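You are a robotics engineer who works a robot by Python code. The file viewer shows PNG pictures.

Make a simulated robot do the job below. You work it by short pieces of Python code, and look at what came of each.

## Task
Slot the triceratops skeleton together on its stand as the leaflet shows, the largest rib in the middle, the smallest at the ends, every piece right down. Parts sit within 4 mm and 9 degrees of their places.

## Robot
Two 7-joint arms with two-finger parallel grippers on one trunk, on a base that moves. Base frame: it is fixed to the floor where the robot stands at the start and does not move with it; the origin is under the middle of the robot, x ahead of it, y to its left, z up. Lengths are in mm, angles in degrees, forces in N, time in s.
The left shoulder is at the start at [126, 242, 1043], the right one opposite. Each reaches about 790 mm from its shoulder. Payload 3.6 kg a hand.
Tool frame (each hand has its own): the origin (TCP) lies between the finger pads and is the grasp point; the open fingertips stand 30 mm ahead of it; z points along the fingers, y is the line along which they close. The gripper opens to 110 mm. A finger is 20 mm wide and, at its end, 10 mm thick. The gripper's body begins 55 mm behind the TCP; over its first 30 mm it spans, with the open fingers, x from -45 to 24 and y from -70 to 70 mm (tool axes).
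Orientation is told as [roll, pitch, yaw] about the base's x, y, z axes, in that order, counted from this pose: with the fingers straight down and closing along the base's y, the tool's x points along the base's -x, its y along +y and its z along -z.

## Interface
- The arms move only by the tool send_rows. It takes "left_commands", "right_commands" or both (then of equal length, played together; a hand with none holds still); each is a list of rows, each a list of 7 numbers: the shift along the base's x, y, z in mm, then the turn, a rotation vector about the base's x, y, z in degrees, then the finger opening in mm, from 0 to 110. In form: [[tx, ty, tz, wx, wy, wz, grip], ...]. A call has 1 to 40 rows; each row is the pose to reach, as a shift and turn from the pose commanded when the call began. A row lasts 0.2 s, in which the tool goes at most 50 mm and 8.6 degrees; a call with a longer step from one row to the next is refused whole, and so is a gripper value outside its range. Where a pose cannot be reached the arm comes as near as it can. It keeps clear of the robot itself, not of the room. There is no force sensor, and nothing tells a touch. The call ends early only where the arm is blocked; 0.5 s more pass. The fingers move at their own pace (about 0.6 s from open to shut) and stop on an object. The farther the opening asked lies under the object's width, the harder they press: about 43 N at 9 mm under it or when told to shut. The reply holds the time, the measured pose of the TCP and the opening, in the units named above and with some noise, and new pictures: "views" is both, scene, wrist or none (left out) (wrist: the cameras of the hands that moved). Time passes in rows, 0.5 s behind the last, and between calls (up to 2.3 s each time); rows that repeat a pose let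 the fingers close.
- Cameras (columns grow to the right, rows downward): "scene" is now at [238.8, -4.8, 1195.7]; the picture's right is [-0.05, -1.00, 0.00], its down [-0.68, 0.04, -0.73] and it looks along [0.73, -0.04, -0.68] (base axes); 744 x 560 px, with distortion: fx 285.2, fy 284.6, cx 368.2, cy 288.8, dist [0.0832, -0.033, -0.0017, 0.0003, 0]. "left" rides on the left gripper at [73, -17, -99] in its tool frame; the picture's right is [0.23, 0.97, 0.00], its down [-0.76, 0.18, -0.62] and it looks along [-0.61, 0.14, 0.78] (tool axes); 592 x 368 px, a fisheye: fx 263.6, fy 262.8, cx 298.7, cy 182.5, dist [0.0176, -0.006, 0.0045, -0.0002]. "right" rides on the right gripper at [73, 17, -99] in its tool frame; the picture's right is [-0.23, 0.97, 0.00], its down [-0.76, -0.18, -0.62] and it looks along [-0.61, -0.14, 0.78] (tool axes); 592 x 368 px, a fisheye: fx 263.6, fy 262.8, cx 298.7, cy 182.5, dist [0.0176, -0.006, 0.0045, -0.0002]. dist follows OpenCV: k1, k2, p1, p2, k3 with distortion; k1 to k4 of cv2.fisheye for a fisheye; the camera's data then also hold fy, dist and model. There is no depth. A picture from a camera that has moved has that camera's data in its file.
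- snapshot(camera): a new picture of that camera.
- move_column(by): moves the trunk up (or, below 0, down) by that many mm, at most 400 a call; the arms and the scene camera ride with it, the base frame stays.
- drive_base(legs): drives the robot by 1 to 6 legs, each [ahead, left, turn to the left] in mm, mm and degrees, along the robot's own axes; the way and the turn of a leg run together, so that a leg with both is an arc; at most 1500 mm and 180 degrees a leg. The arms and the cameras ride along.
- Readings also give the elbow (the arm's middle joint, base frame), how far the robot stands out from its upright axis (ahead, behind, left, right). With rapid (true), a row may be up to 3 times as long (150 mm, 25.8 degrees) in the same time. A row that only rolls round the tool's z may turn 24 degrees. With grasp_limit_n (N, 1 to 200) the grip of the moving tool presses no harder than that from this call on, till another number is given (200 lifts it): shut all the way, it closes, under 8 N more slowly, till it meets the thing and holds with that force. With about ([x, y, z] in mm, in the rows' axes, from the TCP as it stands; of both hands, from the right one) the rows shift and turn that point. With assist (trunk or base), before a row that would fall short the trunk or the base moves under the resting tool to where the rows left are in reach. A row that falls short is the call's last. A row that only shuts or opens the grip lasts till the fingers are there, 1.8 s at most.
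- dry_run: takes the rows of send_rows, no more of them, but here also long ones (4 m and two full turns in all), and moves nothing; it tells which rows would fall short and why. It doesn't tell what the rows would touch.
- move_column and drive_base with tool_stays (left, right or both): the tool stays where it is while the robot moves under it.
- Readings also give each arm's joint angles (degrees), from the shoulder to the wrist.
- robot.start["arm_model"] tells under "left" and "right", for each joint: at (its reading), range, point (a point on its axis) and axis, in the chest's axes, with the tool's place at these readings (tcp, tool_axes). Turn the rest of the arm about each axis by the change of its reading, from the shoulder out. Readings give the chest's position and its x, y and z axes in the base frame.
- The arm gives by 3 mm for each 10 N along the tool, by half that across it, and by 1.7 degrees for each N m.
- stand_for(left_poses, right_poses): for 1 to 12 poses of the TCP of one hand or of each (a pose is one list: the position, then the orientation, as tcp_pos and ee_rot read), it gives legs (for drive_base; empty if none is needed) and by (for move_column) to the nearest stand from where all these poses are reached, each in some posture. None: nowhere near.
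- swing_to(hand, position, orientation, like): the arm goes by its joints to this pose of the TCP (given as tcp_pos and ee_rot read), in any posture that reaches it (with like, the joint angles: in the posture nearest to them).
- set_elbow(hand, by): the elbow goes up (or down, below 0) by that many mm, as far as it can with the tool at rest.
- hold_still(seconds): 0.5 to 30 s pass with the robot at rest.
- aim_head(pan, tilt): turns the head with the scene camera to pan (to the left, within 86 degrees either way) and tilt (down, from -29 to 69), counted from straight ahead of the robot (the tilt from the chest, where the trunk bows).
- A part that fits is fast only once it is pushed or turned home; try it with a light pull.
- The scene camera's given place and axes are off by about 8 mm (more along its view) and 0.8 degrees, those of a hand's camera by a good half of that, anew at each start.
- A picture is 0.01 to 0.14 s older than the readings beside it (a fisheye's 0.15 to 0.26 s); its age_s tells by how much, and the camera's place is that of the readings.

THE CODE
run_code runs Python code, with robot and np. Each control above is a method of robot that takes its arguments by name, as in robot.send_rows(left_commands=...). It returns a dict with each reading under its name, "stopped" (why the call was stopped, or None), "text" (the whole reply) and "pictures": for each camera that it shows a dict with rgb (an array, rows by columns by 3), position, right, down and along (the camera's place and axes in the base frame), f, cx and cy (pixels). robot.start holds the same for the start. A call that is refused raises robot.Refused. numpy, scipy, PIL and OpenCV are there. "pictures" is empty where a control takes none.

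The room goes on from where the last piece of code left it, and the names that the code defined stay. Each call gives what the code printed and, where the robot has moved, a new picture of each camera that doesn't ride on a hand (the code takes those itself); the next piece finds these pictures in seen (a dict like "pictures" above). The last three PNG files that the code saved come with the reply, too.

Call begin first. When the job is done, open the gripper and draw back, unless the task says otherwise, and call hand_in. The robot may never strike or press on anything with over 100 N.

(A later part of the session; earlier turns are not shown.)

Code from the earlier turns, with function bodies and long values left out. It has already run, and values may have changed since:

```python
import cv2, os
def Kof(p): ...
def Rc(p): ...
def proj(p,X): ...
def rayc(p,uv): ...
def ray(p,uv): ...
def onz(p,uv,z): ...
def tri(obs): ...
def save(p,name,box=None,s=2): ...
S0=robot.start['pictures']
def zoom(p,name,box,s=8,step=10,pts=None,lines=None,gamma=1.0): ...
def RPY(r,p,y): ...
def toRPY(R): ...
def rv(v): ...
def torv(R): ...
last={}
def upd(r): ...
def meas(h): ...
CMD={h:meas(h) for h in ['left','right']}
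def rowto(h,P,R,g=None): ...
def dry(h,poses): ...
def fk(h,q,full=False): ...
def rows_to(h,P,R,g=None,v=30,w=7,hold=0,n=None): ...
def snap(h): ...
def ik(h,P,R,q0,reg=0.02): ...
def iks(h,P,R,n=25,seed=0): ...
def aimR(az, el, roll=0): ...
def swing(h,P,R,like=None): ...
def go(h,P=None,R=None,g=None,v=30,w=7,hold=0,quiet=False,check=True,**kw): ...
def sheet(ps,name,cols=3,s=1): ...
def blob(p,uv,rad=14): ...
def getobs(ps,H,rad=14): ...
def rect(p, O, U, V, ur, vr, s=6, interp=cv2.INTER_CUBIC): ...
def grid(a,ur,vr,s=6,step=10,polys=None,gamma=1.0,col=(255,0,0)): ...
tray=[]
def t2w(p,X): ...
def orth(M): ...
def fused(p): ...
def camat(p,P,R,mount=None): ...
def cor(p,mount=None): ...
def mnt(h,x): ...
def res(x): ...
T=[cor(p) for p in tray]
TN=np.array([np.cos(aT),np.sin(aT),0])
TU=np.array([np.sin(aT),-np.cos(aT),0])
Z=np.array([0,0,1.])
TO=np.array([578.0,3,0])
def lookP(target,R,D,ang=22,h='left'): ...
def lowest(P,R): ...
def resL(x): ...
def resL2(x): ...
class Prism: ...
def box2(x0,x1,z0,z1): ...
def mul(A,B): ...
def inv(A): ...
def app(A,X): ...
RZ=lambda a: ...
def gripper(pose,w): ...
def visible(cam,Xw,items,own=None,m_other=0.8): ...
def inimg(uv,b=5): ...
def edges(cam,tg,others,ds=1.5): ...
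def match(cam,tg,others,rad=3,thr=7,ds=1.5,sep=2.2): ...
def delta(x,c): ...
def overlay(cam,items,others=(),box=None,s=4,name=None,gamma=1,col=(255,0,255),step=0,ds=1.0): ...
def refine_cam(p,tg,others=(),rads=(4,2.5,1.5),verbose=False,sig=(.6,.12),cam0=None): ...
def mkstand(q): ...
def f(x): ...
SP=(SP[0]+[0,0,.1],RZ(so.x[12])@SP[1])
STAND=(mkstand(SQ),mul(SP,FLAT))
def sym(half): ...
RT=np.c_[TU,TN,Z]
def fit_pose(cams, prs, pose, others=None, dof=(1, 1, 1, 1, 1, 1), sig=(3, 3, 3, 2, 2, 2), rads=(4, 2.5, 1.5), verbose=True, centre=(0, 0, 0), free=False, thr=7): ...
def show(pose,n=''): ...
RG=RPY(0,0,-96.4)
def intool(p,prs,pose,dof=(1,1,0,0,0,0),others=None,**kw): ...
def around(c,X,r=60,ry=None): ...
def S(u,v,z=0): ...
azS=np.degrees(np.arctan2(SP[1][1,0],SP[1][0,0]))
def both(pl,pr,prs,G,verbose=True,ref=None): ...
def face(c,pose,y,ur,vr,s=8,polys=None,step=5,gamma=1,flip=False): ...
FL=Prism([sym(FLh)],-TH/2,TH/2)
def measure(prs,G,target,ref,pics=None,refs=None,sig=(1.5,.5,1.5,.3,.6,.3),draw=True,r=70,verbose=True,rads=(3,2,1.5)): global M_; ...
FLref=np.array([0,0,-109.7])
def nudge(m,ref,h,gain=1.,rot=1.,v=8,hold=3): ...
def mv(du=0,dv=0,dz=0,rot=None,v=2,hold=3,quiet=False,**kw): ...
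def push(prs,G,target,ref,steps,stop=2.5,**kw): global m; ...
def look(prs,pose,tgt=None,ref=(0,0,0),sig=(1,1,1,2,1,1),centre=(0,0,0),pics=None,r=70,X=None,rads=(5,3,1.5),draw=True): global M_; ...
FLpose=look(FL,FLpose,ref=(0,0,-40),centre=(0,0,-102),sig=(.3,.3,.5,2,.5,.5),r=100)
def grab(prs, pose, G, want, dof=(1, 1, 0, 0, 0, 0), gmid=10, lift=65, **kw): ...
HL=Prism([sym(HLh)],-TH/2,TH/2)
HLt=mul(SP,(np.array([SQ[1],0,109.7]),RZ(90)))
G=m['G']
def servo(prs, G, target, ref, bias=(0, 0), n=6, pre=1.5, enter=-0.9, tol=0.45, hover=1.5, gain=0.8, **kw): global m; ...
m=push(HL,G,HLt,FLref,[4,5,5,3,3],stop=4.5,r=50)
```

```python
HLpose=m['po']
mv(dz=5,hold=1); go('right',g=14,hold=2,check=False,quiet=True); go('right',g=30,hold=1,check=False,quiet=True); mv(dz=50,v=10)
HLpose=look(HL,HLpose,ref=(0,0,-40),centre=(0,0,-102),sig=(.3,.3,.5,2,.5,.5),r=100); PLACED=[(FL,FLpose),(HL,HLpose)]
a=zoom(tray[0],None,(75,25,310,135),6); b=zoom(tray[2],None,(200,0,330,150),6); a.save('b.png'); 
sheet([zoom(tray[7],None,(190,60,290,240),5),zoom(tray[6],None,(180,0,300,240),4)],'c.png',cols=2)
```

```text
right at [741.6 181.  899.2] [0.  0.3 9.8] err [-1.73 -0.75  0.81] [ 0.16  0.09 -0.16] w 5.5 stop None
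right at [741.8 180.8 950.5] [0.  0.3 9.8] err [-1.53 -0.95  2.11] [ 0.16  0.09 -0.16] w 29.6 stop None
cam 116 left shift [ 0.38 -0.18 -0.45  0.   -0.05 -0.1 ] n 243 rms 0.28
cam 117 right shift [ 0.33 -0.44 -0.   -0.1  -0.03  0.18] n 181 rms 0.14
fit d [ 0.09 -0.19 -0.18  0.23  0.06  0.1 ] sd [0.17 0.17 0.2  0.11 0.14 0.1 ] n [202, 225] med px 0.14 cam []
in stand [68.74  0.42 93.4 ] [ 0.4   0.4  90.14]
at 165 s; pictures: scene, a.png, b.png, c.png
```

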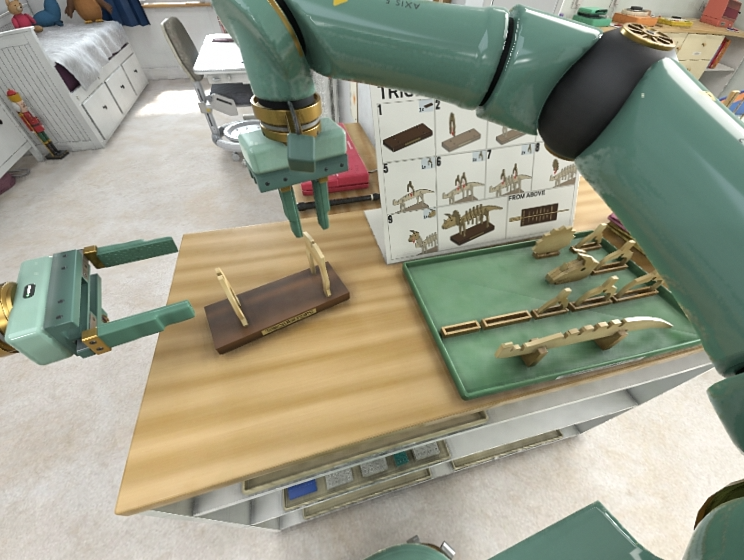

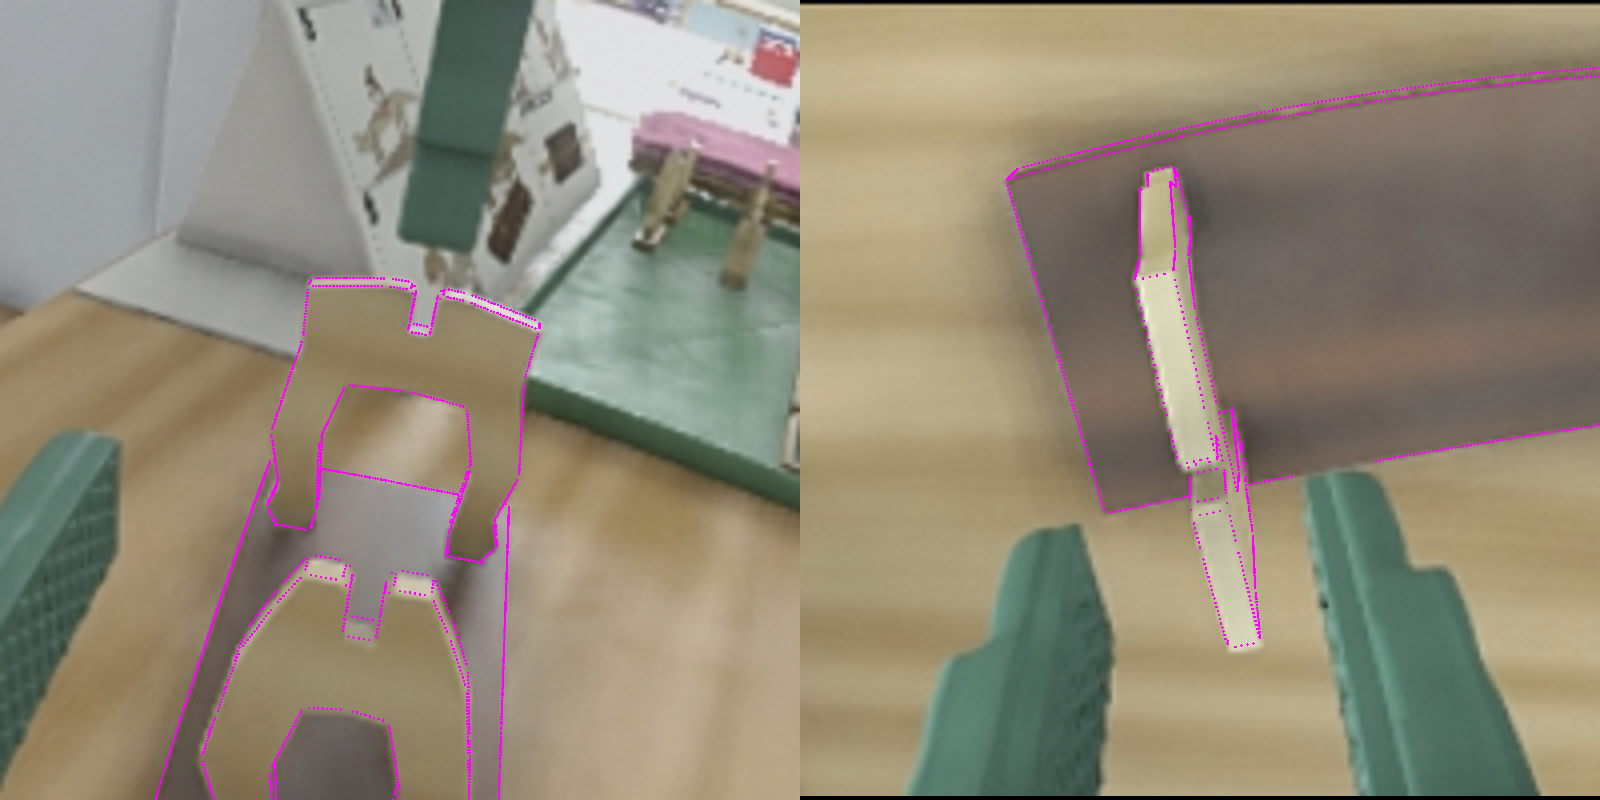

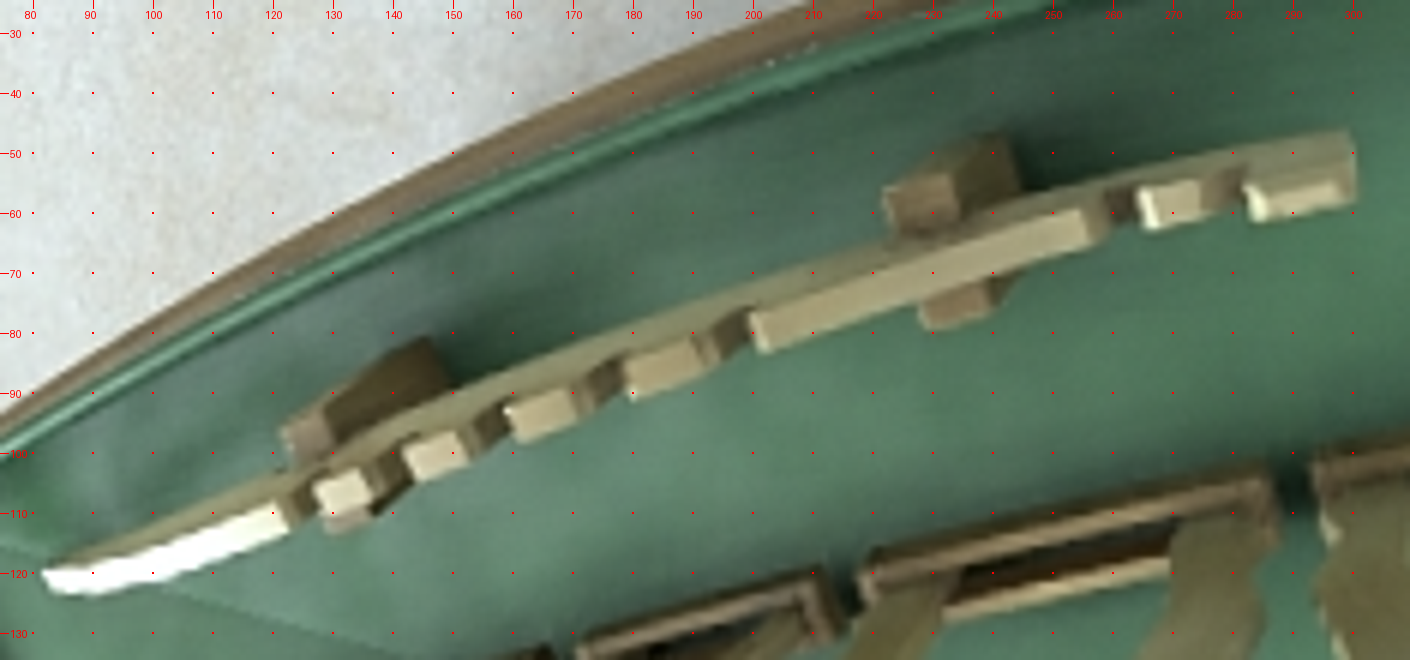

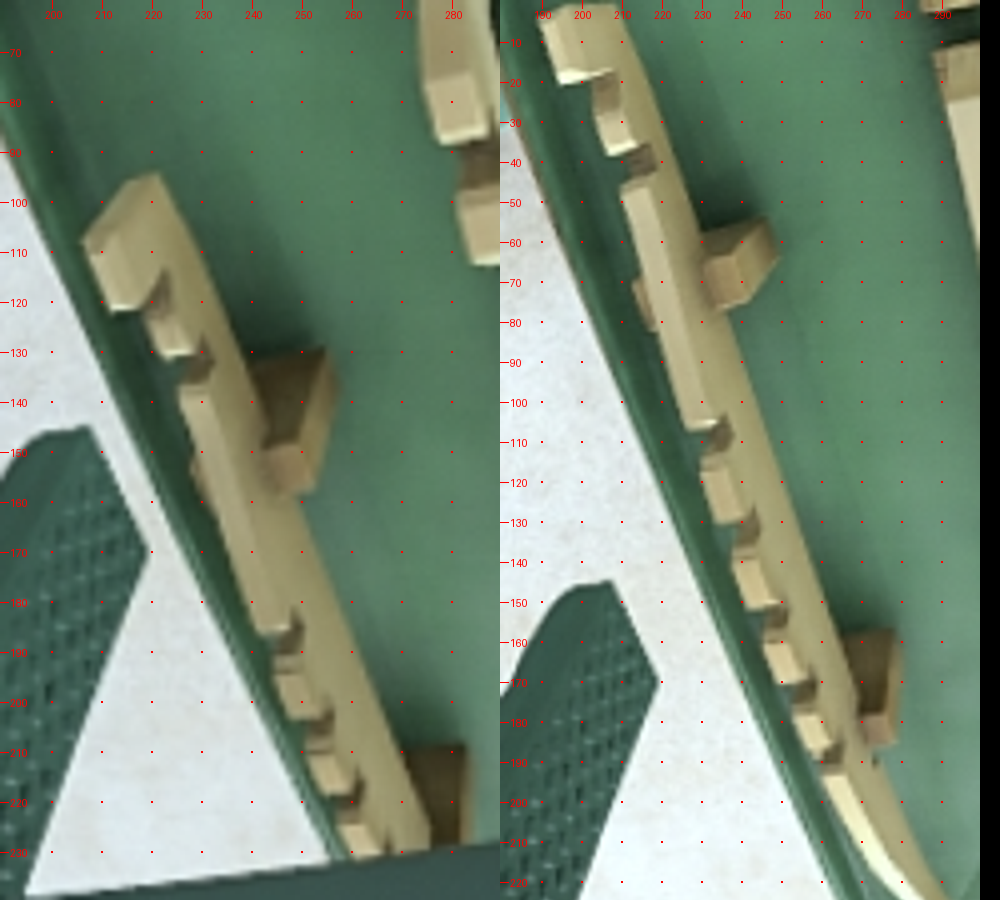

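```python
for n,o in [('n1 near',[(0,(199.7,77)),(7,(243,186.5)),(6,(228.5,107))]),('n1 far',[(0,(202,83.3)),(7,(248,185.5)),(6,(234,105.5))]),
  ('post R near',[(0,(282,55.5)),(7,(212,121.5)),(6,(194.3,20.3))]),('tail',[(2,(211,135)),(3,(253,88.5)),(4,(209.5,129))])]:
    X,e=tri([(T[i],uv) for i,uv in o]); print(n,X,e,(X-TO)@TU,(X-TO)@TN)
```

```text
n1 near [ 497.95 -101.31  843.68] [0.24942163145193752, 0.6098280588701321, 0.7427340096760724] 112.58147986610408 -67.92443519967541
n1 far [ 503.78 -101.31  844.91] [0.45525123303612, 0.8028977282773272, 1.0615914277547753] 111.9278364160071 -62.12687356254226
post R near [506.08 -25.06 849.47] [1.512652642269531, 1.2082215795538367, 1.3938252464725298] 35.898942421595066 -68.34323029192421
tail [ 477.44 -319.8   794.25] [0.898482964772948, 1.370137153549642, 0.38439515108772626] 331.99536951918867 -63.94822602577455
at 165 s; pictures: none, as the robot has not moved
```

```python
ur=(10,345);vr=(785,865)
sc0=dict(S0['scene']); sc0['cam']='scene'
ims=[grid(rect(T[i],TO-62*TN,TU,Z,ur,vr,5),ur,vr,5) for i in (7,6,5,4)]+[grid(rect(sc0,TO-68*TN,TU,Z,ur,vr,5),ur,vr,5)]
sheet(ims,'a.png',cols=1)
```

```text
at 165 s; pictures: a.png
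```

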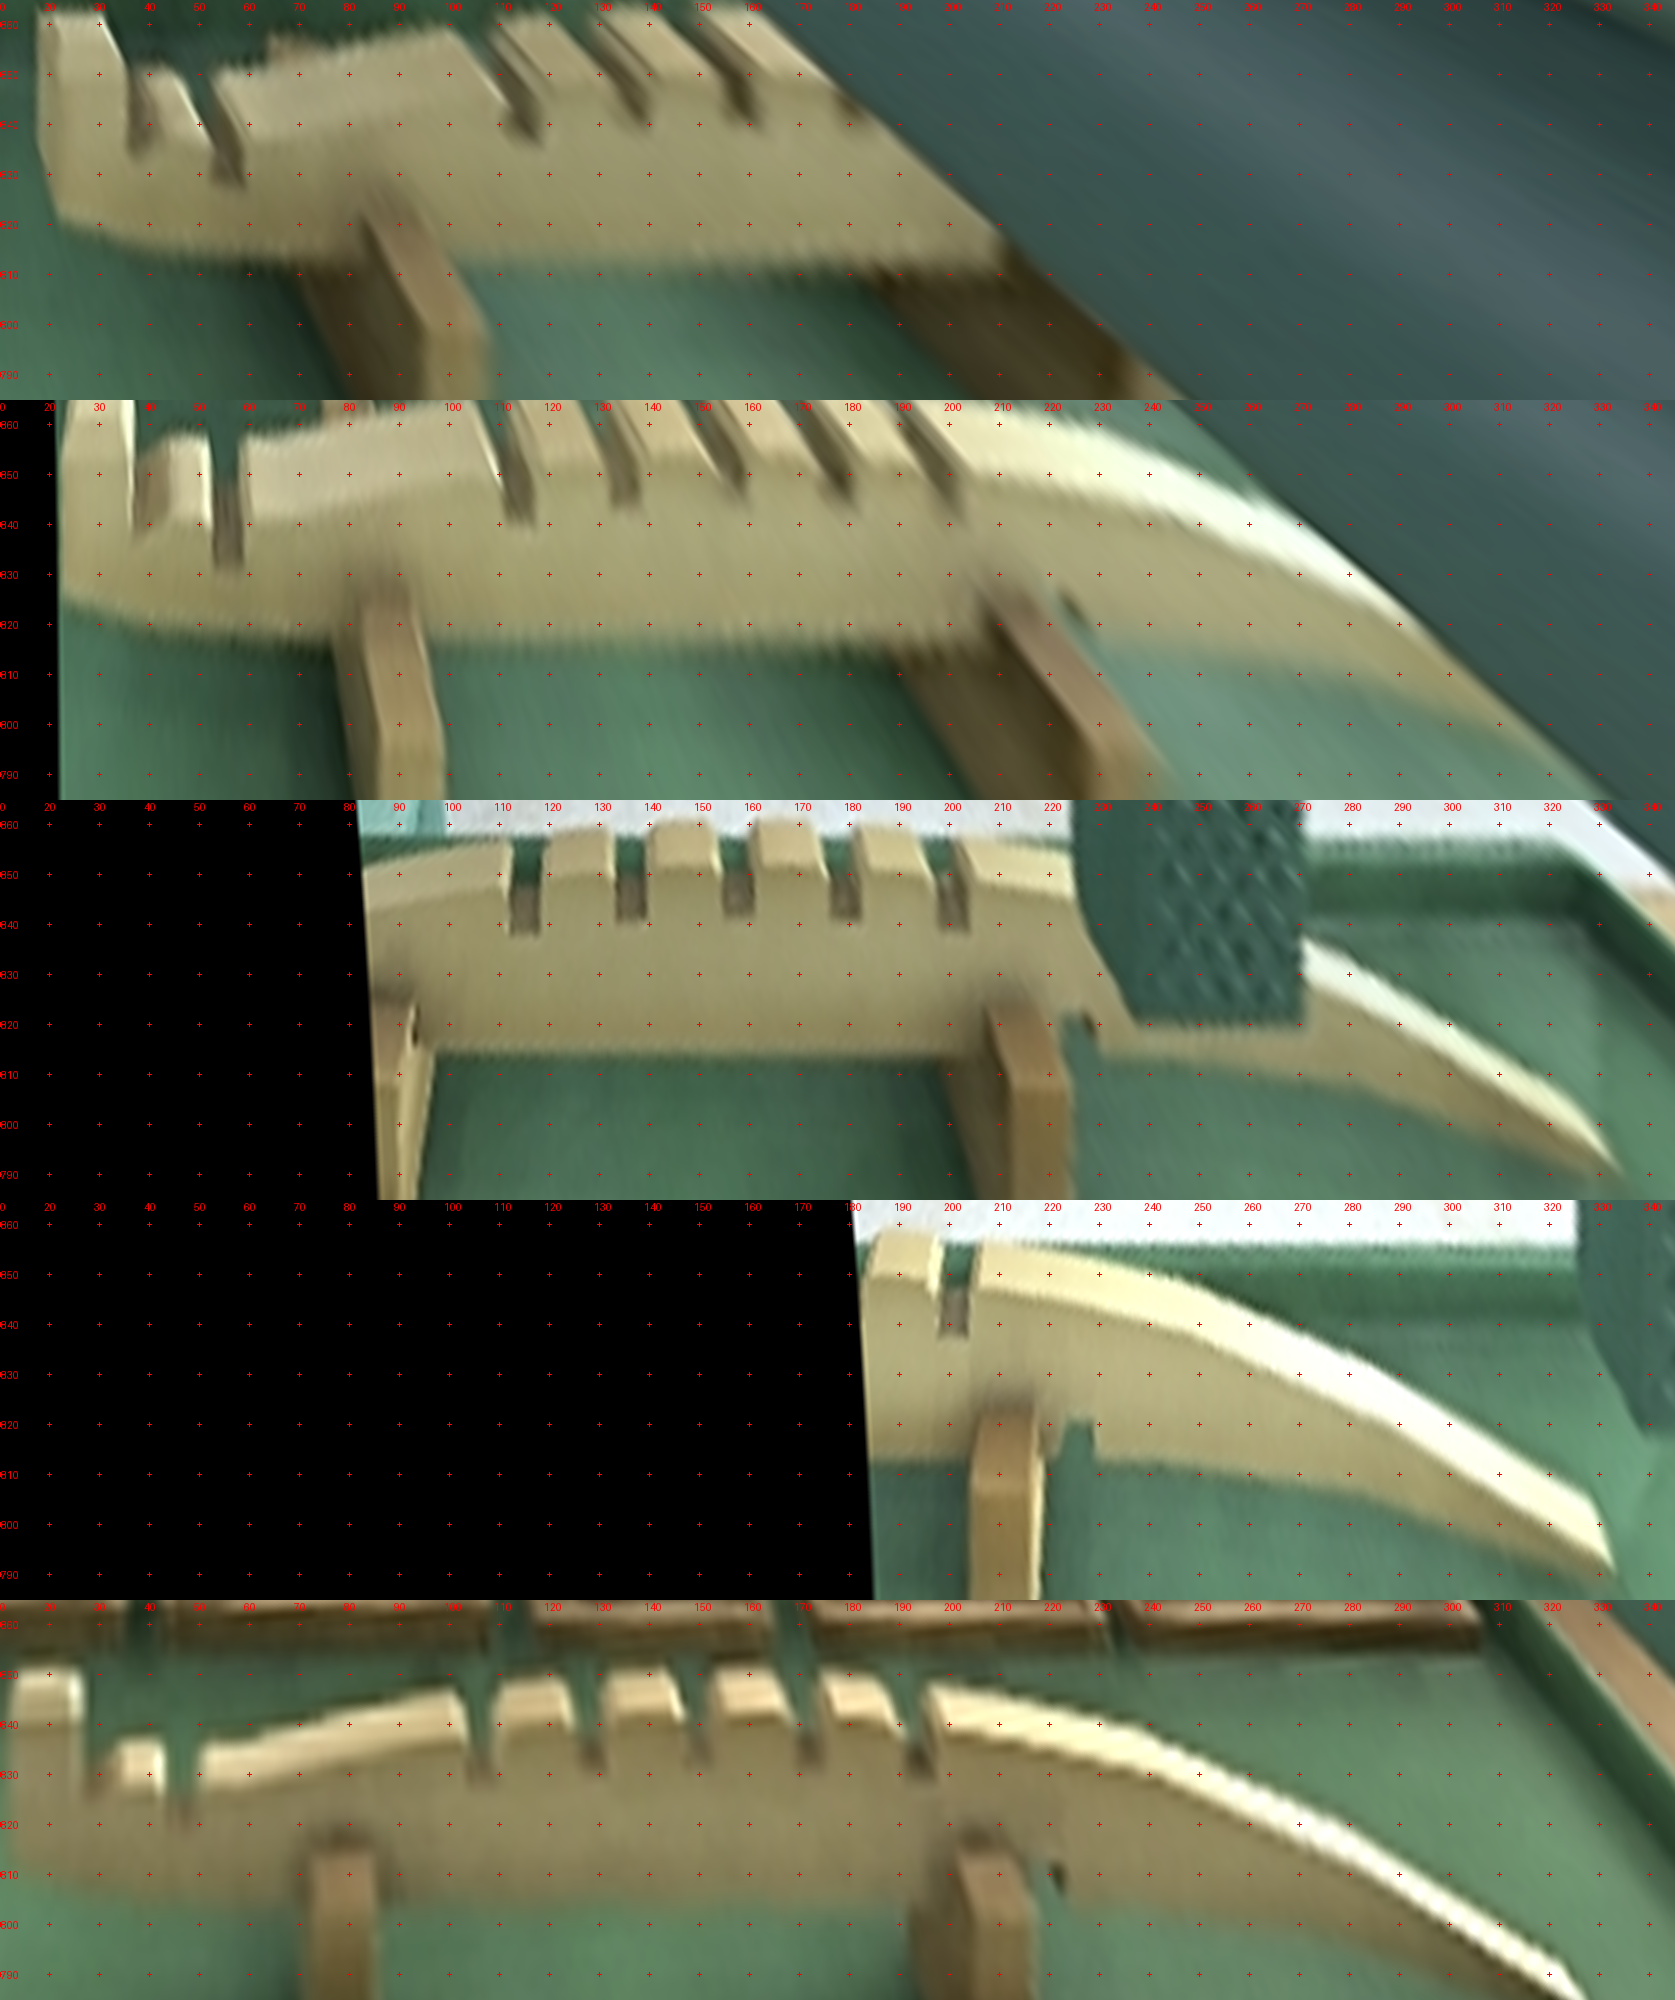

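```python
def notch(x,zt0,zt1,zf,hw=3.25,ch=1.6,cz=2.0): return [(x-hw-ch,zt0),(x-hw,zt0-cz),(x-hw,zf),(x+hw,zf),(x+hw,zt1-cz),(x+hw+ch,zt1)]
def unotch(x,zf=8,hw=3.25,ch=1.0,cz=1.5): return [(x+hw+ch,0),(x+hw,cz),(x+hw,zf),(x-hw,zf),(x-hw,cz),(x-hw-ch,0)]
DR=21.4
def mkspine():
    return ([(-136.2,36.5),(-134.8,38),(-122.7,38),(-121.3,36.5),(-121.3,22),(-116,22),(-113,24.5)]+notch(-102,24.5,24.5,16)+[(-70,28.5)]
     +notch(-2*DR,33,34.5,23.6)+notch(-DR,36,36.5,26.3)+notch(0,36.7,36.7,26.8)+notch(DR,36.5,36,26.3)+notch(2*DR,35,34,24)
     +[(67,30.5),(90.5,25.5),(132,6),(170.5,-17),(175,-23.5),(124.5,-7.5),(80,-.5)]+unotch(68.2)+unotch(-68.2)+[(-83,0.3),(-112,3),(-136.2,9)])
SPN=Prism([mkspine()],-3,3,res=.25)
SPtray=Prism([mkspine()],-3,3,res=.25,skip=lambda X,D:(X[:,2]<13)&((np.abs(X[:,0]+68)<22)|((X[:,0]>30)&(X[:,0]<66))))
SPp=(TO+157.6*TU-65*TN+813.5*Z,RT)
go('right',S(68,0,170),quiet=True); go('right',[620,60,975],RPY(0,0,-55),quiet=True); go('right',SPp[0]+[0,0,120],RG,quiet=True)
go('right',SPp[0]+[0,0,80],RG,hold=3); p=snap('right'); c=cor(p); print(last['right_joint angles'])
SPp=fit_pose([T[0],T[1],T[2],T[4],T[5],T[6],T[7],c],SPtray,SPp,free=True); show(SPp)
G,c,po=intool(p,SPtray,SPp)
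overlay(c,[(SPN,po)],gripper(c['pose'],c['w']),(220,0,380,250),4,'a.png'); overlay(T[5],[(SPN,SPp)],gripper(T[5]['pose'],110),(110,0,260,220),4,'b.png')
```

```text
right at [ 494.1 -148.   896.4] [ -0.1  -0.1 -96.3] err [-1.74 -1.63  2.9 ] [-0.09  0.11  0.1 ] w 29.6 stop None
[98.7, 104.0, -72.6, 140.7, -120.1, 115.6, -84.7]
fit d [-0.01 -0.01  2.13  0.41 -0.22  0.12] sd [0.16 0.24 0.28 0.07 0.05 0.02] n [516, 213, 255, 286, 401, 462, 288, 228] med px 0.18 cam [ 0.46  0.43 -0.16 -0.87  0.15 -0.03  0.79  0.   -0.09  0.   -0.07  2.33 -0.25  0.2   0.8   0.28 -0.12  0.04 -0.69 -0.07  1.84 -0.03 -0.18  1.36]
 [ 495.82 -146.36  815.63] [  0.41  -0.22 -96.28]
fit d [-0.89  0.12  0.    0.    0.    0.  ] sd [0.13 0.04 0.   0.   0.   0.  ] n [228] med px 0.2 cam []
in tool [ 2.34  1.92 80.61] [-179.52    0.05  179.92]
at 172 s; pictures: scene, a.png, b.png
```

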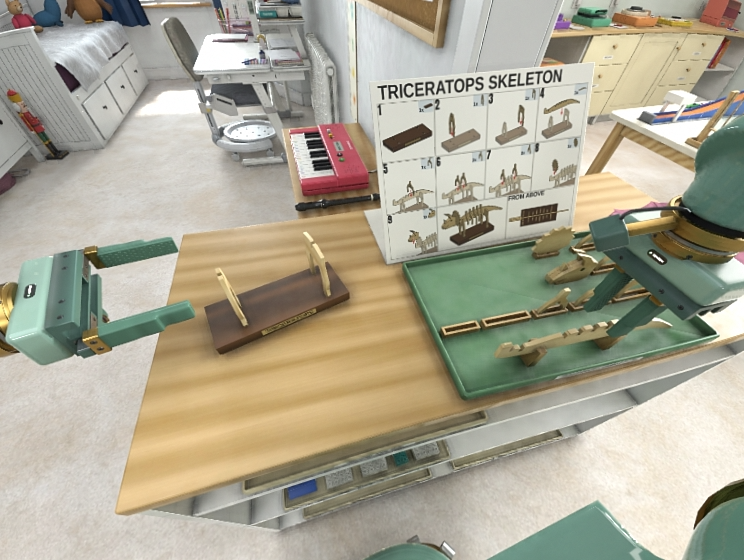

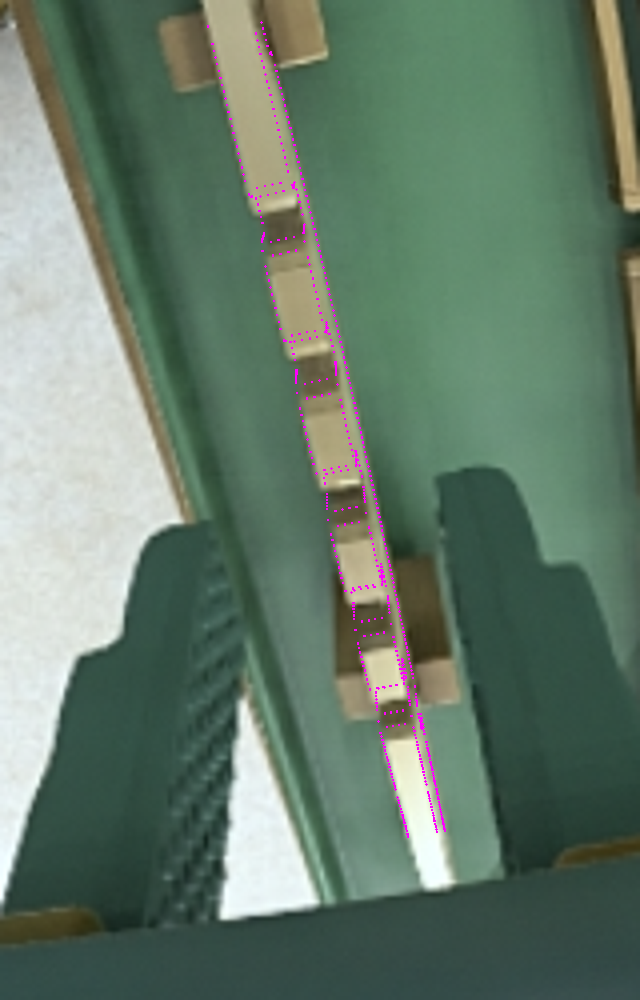

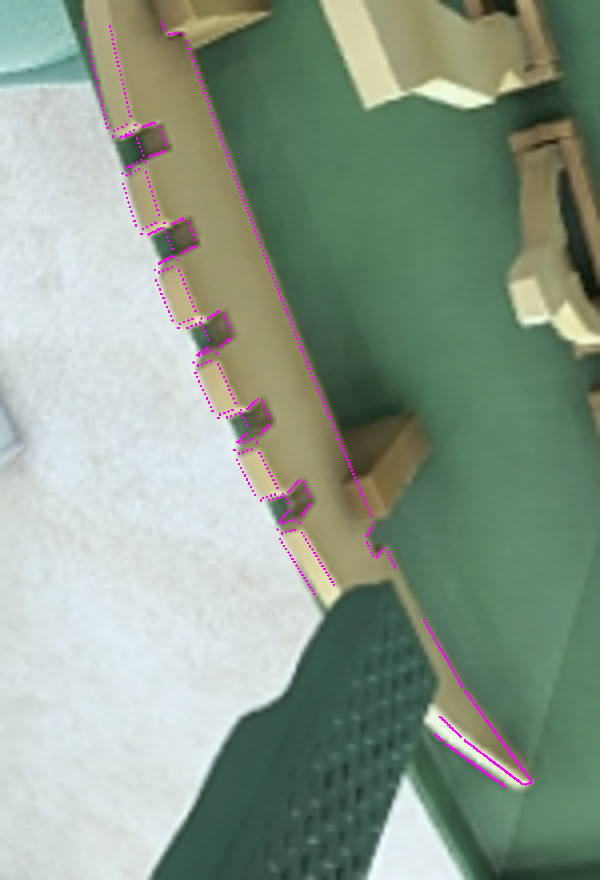

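```python
def scan(c,prs,pose,axes,rngs,others=None,along=None):
    prs=prs if isinstance(prs,list) else [prs]
    X,D,k,uv=edges(c,[(q,pose) for q in prs],list(others or [])+gripper(c['pose'],c['w']),1.0); X,D=X[k],D[k]
    im=cv2.GaussianBlur(c['rgb'].astype(np.float32),(0,0),.6); gx=cv2.Sobel(im,-1,1,0)/8; gy=cv2.Sobel(im,-1,0,1)/8
    t=proj(c,X+D*.5)-proj(c,X); ln=np.linalg.norm(t,axis=1); t/=ln[:,None]+1e-9; out=[]
    import itertools
    for ds in itertools.product(*rngs):
        d=np.zeros(3); d[list(axes)]=ds; m=proj(c,X+pose[1]@d).astype(np.float32)[None]
        g=cv2.remap(gx,m[...,0],m[...,1],1)[0]*-t[:,1:]+cv2.remap(gy,m[...,0],m[...,1],1)[0]*t[:,:1]
        out.append(((np.sqrt(np.linalg.norm(g,axis=1))*ln).sum(),d))
    out.sort(key=lambda o:-o[0]); return (pose[0]+pose[1]@out[0][1],pose[1]),out
po,o=scan(c,SPtray,SPp,(0,1),(np.arange(-4,4.1,.5),np.arange(-2,2.1,.5))); print(o[:5])
G,c,po=intool(p,SPtray,po,dof=(1,1,1,0,0,1),rads=(2,1.5))
overlay(c,[(SPN,po)],gripper(c['pose'],c['w']),(220,0,380,250),4,'a.png')
```

```text
[(np.float64(1822.8580142894202), array([2., 0., 0.])), (np.float64(1784.9176292965099), array([2.5, 0. , 0. ])), (np.float64(1782.921267796125), array([1.5, 0. , 0. ])), (np.float64(1761.094654932251), array([2. , 0.5, 0. ])), (np.float64(1721.4839023641127), array([1.5, 0.5, 0. ]))]
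fit d [-0.71  0.19  1.01  0.    0.    0.11] sd [0.19 0.05 0.34 0.   0.   0.05] n [247] med px 0.16 cam []
in tool [ 0.16  1.99 79.6 ] [-179.52    0.05  179.8 ]
at 172 s; pictures: a.png
```

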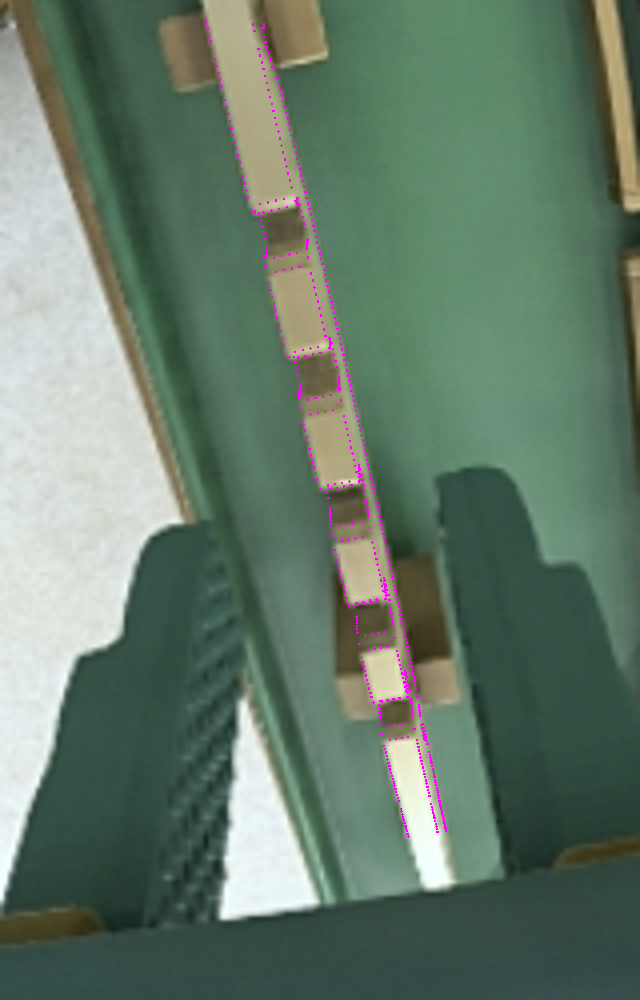

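```python
SPp=po
def intool(p,prs,pose,dof=(1,1,0,0,0,0),others=None,rng=2.5,**kw):
    c=cor(p); pose,_=scan(c,prs,pose,(0,1),(np.arange(-rng,rng+.1,.5),np.arange(-2,2.1,.5)),others)
    po=fit_pose([c],prs,pose,others=others,dof=dof,**{'rads':(2,1.5),**kw}); G=mul(inv(c['pose']),po); show(G,'in tool'); return G,c,po
G=grab(SPtray,SPp,G,(0,0,33),lift=100)
```

```text
right at [ 495.1 -147.8  856.2] [ -0.1  -0.1 -96.3] err [-2.73 -1.37  1.3 ] [-0.09  0.11  0.1 ] w 29.6 stop None
fit d [-0.15 -0.08  0.    0.    0.    0.  ] sd [0.09 0.03 0.   0.   0.   0.  ] n [208] med px 0.21 cam []
in tool [ 2.   -2.07 40.06] [-179.54    0.11  179.79]
right at [ 494.9 -147.5  849.7] [ -0.1  -0.1 -96.3] err [-1.46 -2.84  2.8 ] [-0.09  0.11  0.1 ] w 29.6 stop None
fit d [-0.09  0.22  0.    0.    0.    0.  ] sd [0.09 0.03 0.   0.   0.   0.  ] n [194] med px 0.19 cam []
in tool [-0.59  0.02 32.77] [-179.54    0.14  179.85]
right at [ 494.9 -147.3  849.7] [ -0.1  -0.1 -96.3] err [-1.46 -2.64  2.8 ] [-0.09  0.11  0.1 ] w 5.5 stop None
fit d [0.36 0.18 0.   0.   0.   0.  ] sd [0.13 0.04 0.   0.   0.   0.  ] n [128] med px 0.23 cam []
in tool [-0.16  0.22 32.77] [-179.51    0.15  179.85]
right at [ 495.5 -145.7  947.8] [ -0.2  -0.1 -96.3] err [-0.86 -1.04  0.9 ] [-0.08  0.21  0.1 ] w 5.6 stop None
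fit d [-0.03  0.04  0.    0.    0.    0.  ] sd [0.13 0.04 0.   0.   0.   0.  ] n [116] med px 0.28 cam []
in tool [-0.13  0.26 32.77] [-179.51    0.15  179.85]
at 180 s; pictures: scene, a.png
```

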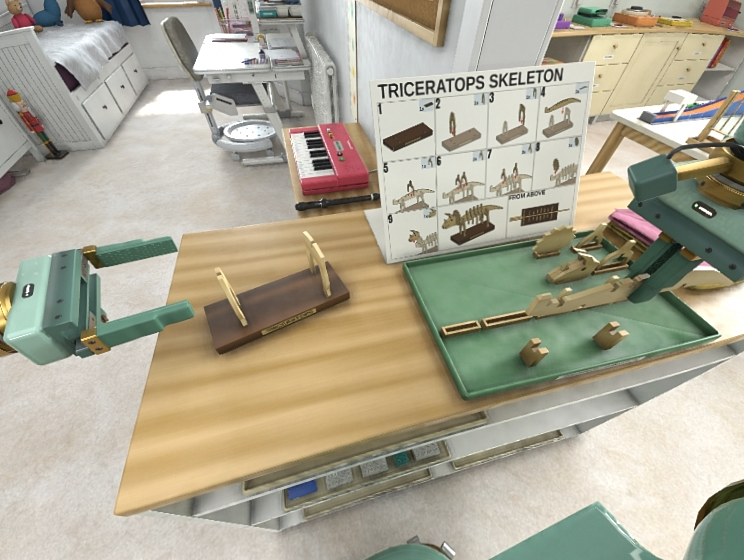

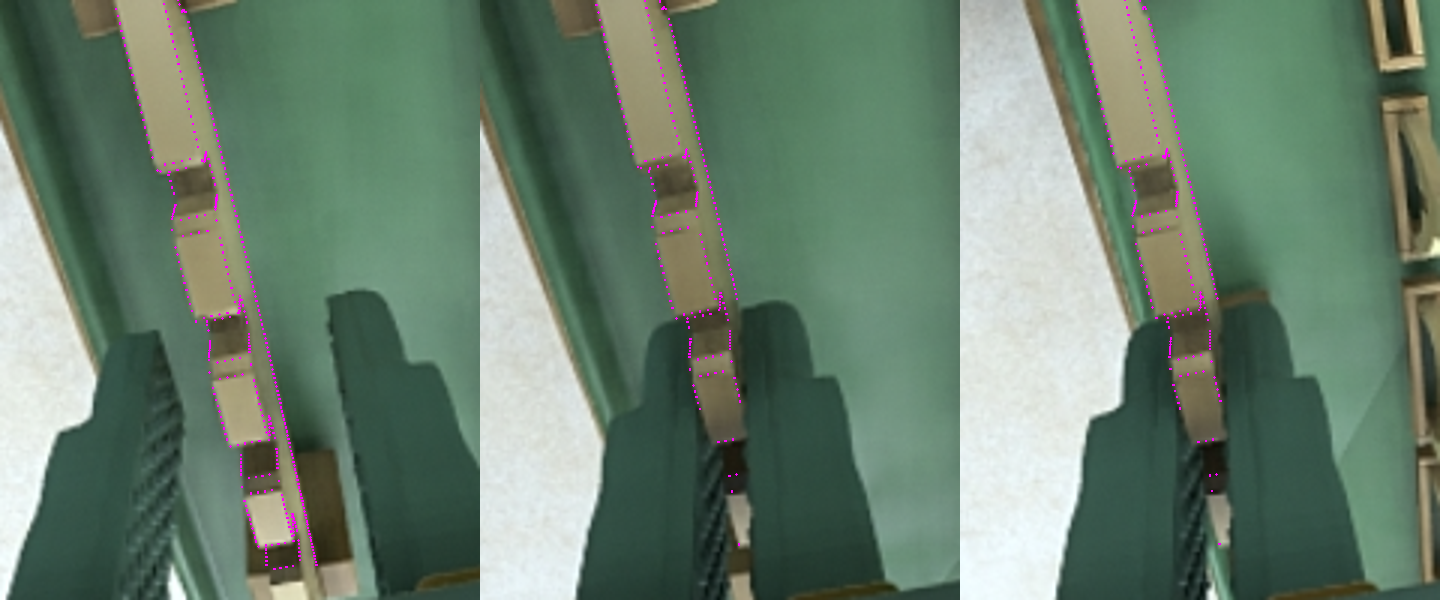

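```python
go('left',S(-150,-110,130),aimR(azS+10,3),g=6,quiet=True)
RS=RPY(0,0,azS)
go('left',S(-75,-125,85),aimR(azS+20,0),hold=1); print(last['left_joint angles'])
go('right',CMD['right'][0]+[0,0,40],quiet=True); go('right',[590,40,990],RPY(0,0,-88),quiet=True); go('right',S(25,-50,185),RS,v=20)
go('right',S(0,0,165),v=12,hold=3)
pl=snap('left'); pr=snap('right'); save(pl,'a.png'); save(pr,'b.png')
```

```text
left at [593.  298.7 888.1] [-14.   89.9 106.2] err [ 0.1  -0.77 -0.36] [ 0.1   0.03 -0.13] w 6.0 stop None
[68.0, 58.0, -88.0, 141.0, -37.8, -28.1, -74.7]
right at [682.6 214.9 987.8] [  0.2   0.  -79.7] err [-2.02  0.36 -0.66] [ 0.04 -0.2  -0.03] w 5.5 stop None
right at [727.6 247.9 967.9] [  0.    0.  -79.8] err [-1.73 -0.2  -0.56] [ 0.    0.   -0.13] w 5.5 stop None
at 189 s; pictures: scene, a.png, b.png
```

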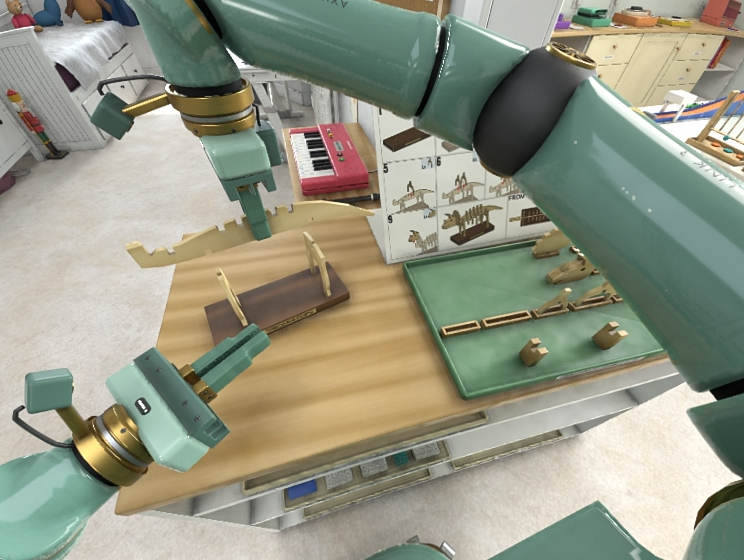

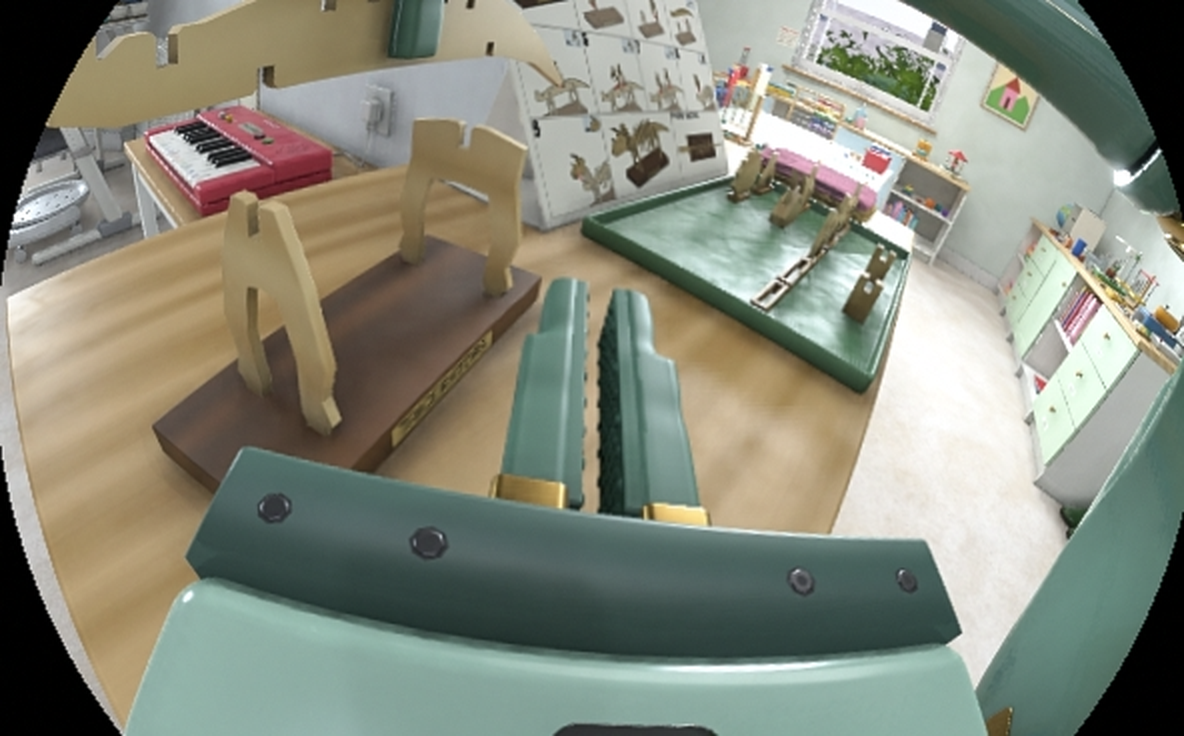

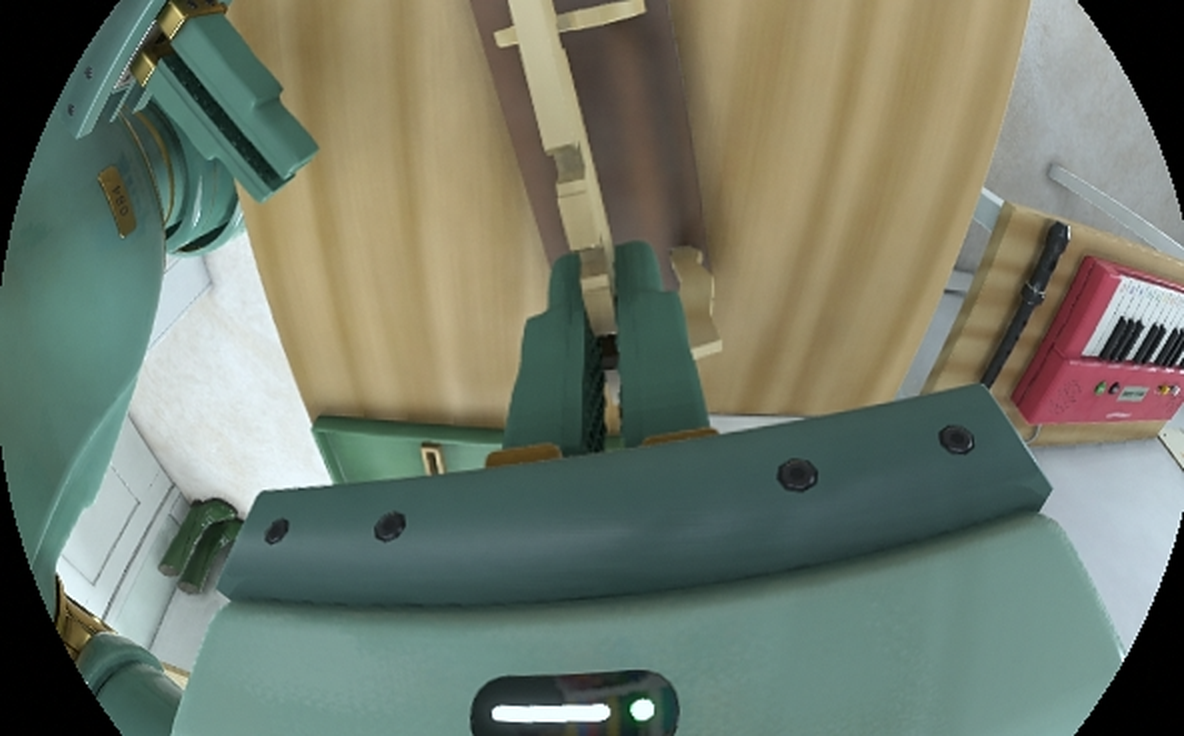

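```python
go('right',S(0,0,139),v=8,hold=3)
pl=snap('left'); pr=snap('right'); REF=[STAND]+PLACED
SPt=mul(SP,(np.array([0.5,0.2,93.5]),np.eye(3))); O3=np.zeros(3)
m=measure(SPN,G,SPt,O3,pics=(pl,pr),refs=REF,sig=(1.5,.3,1.5,.3,.6,.2),draw=False); show(m['G'])
cl,cr,po=m['cl'],m['cr'],m['po']
overlay(cl,[(SPN,po)]+REF,gripper(cr['pose'],5.5)+gripper(cl['pose'],6),(0,0,300,240),5,'a.png')
ur=(-145,110);vr=(-25,50); save(face(cl,po,-3,ur,vr,7,[np.r_[SPN.loops[0],SPN.loops[0][:1]]],step=10),'b.png',s=1)
overlay(cr,[(SPN,po)]+REF,gripper(cr['pose'],5.5),(210,0,390,200),4,'c.png')
```

```text
right at [729.7 246.7 944.6] [  0.    0.  -79.8] err [ 0.37 -1.4   2.14] [ 0.    0.   -0.13] w 5.5 stop None
cam 126 right shift [ 0.1  -0.52 -0.46  0.2   0.26 -0.02] n 364 rms 0.41
cam 125 left shift [-0.04 -1.39 -0.9   0.2  -0.34  0.01] n 803 rms 0.34
fit d [ 0.79 -0.41 -1.75 -0.19  0.07 -0.11] sd [0.06 0.06 0.06 0.12 0.05 0.06] n [391, 139] med px 0.25 cam []
ERR u,v,z [ 2.25 -0.52 12.  ] rot [ 0.11  0.17 -0.04]  (own cam only [ 1.47 -0.12 13.76] )
 [-0.92 -0.14 34.53] [-179.69    0.08  179.95]
at 191 s; pictures: scene, a.png, b.png, c.png
```

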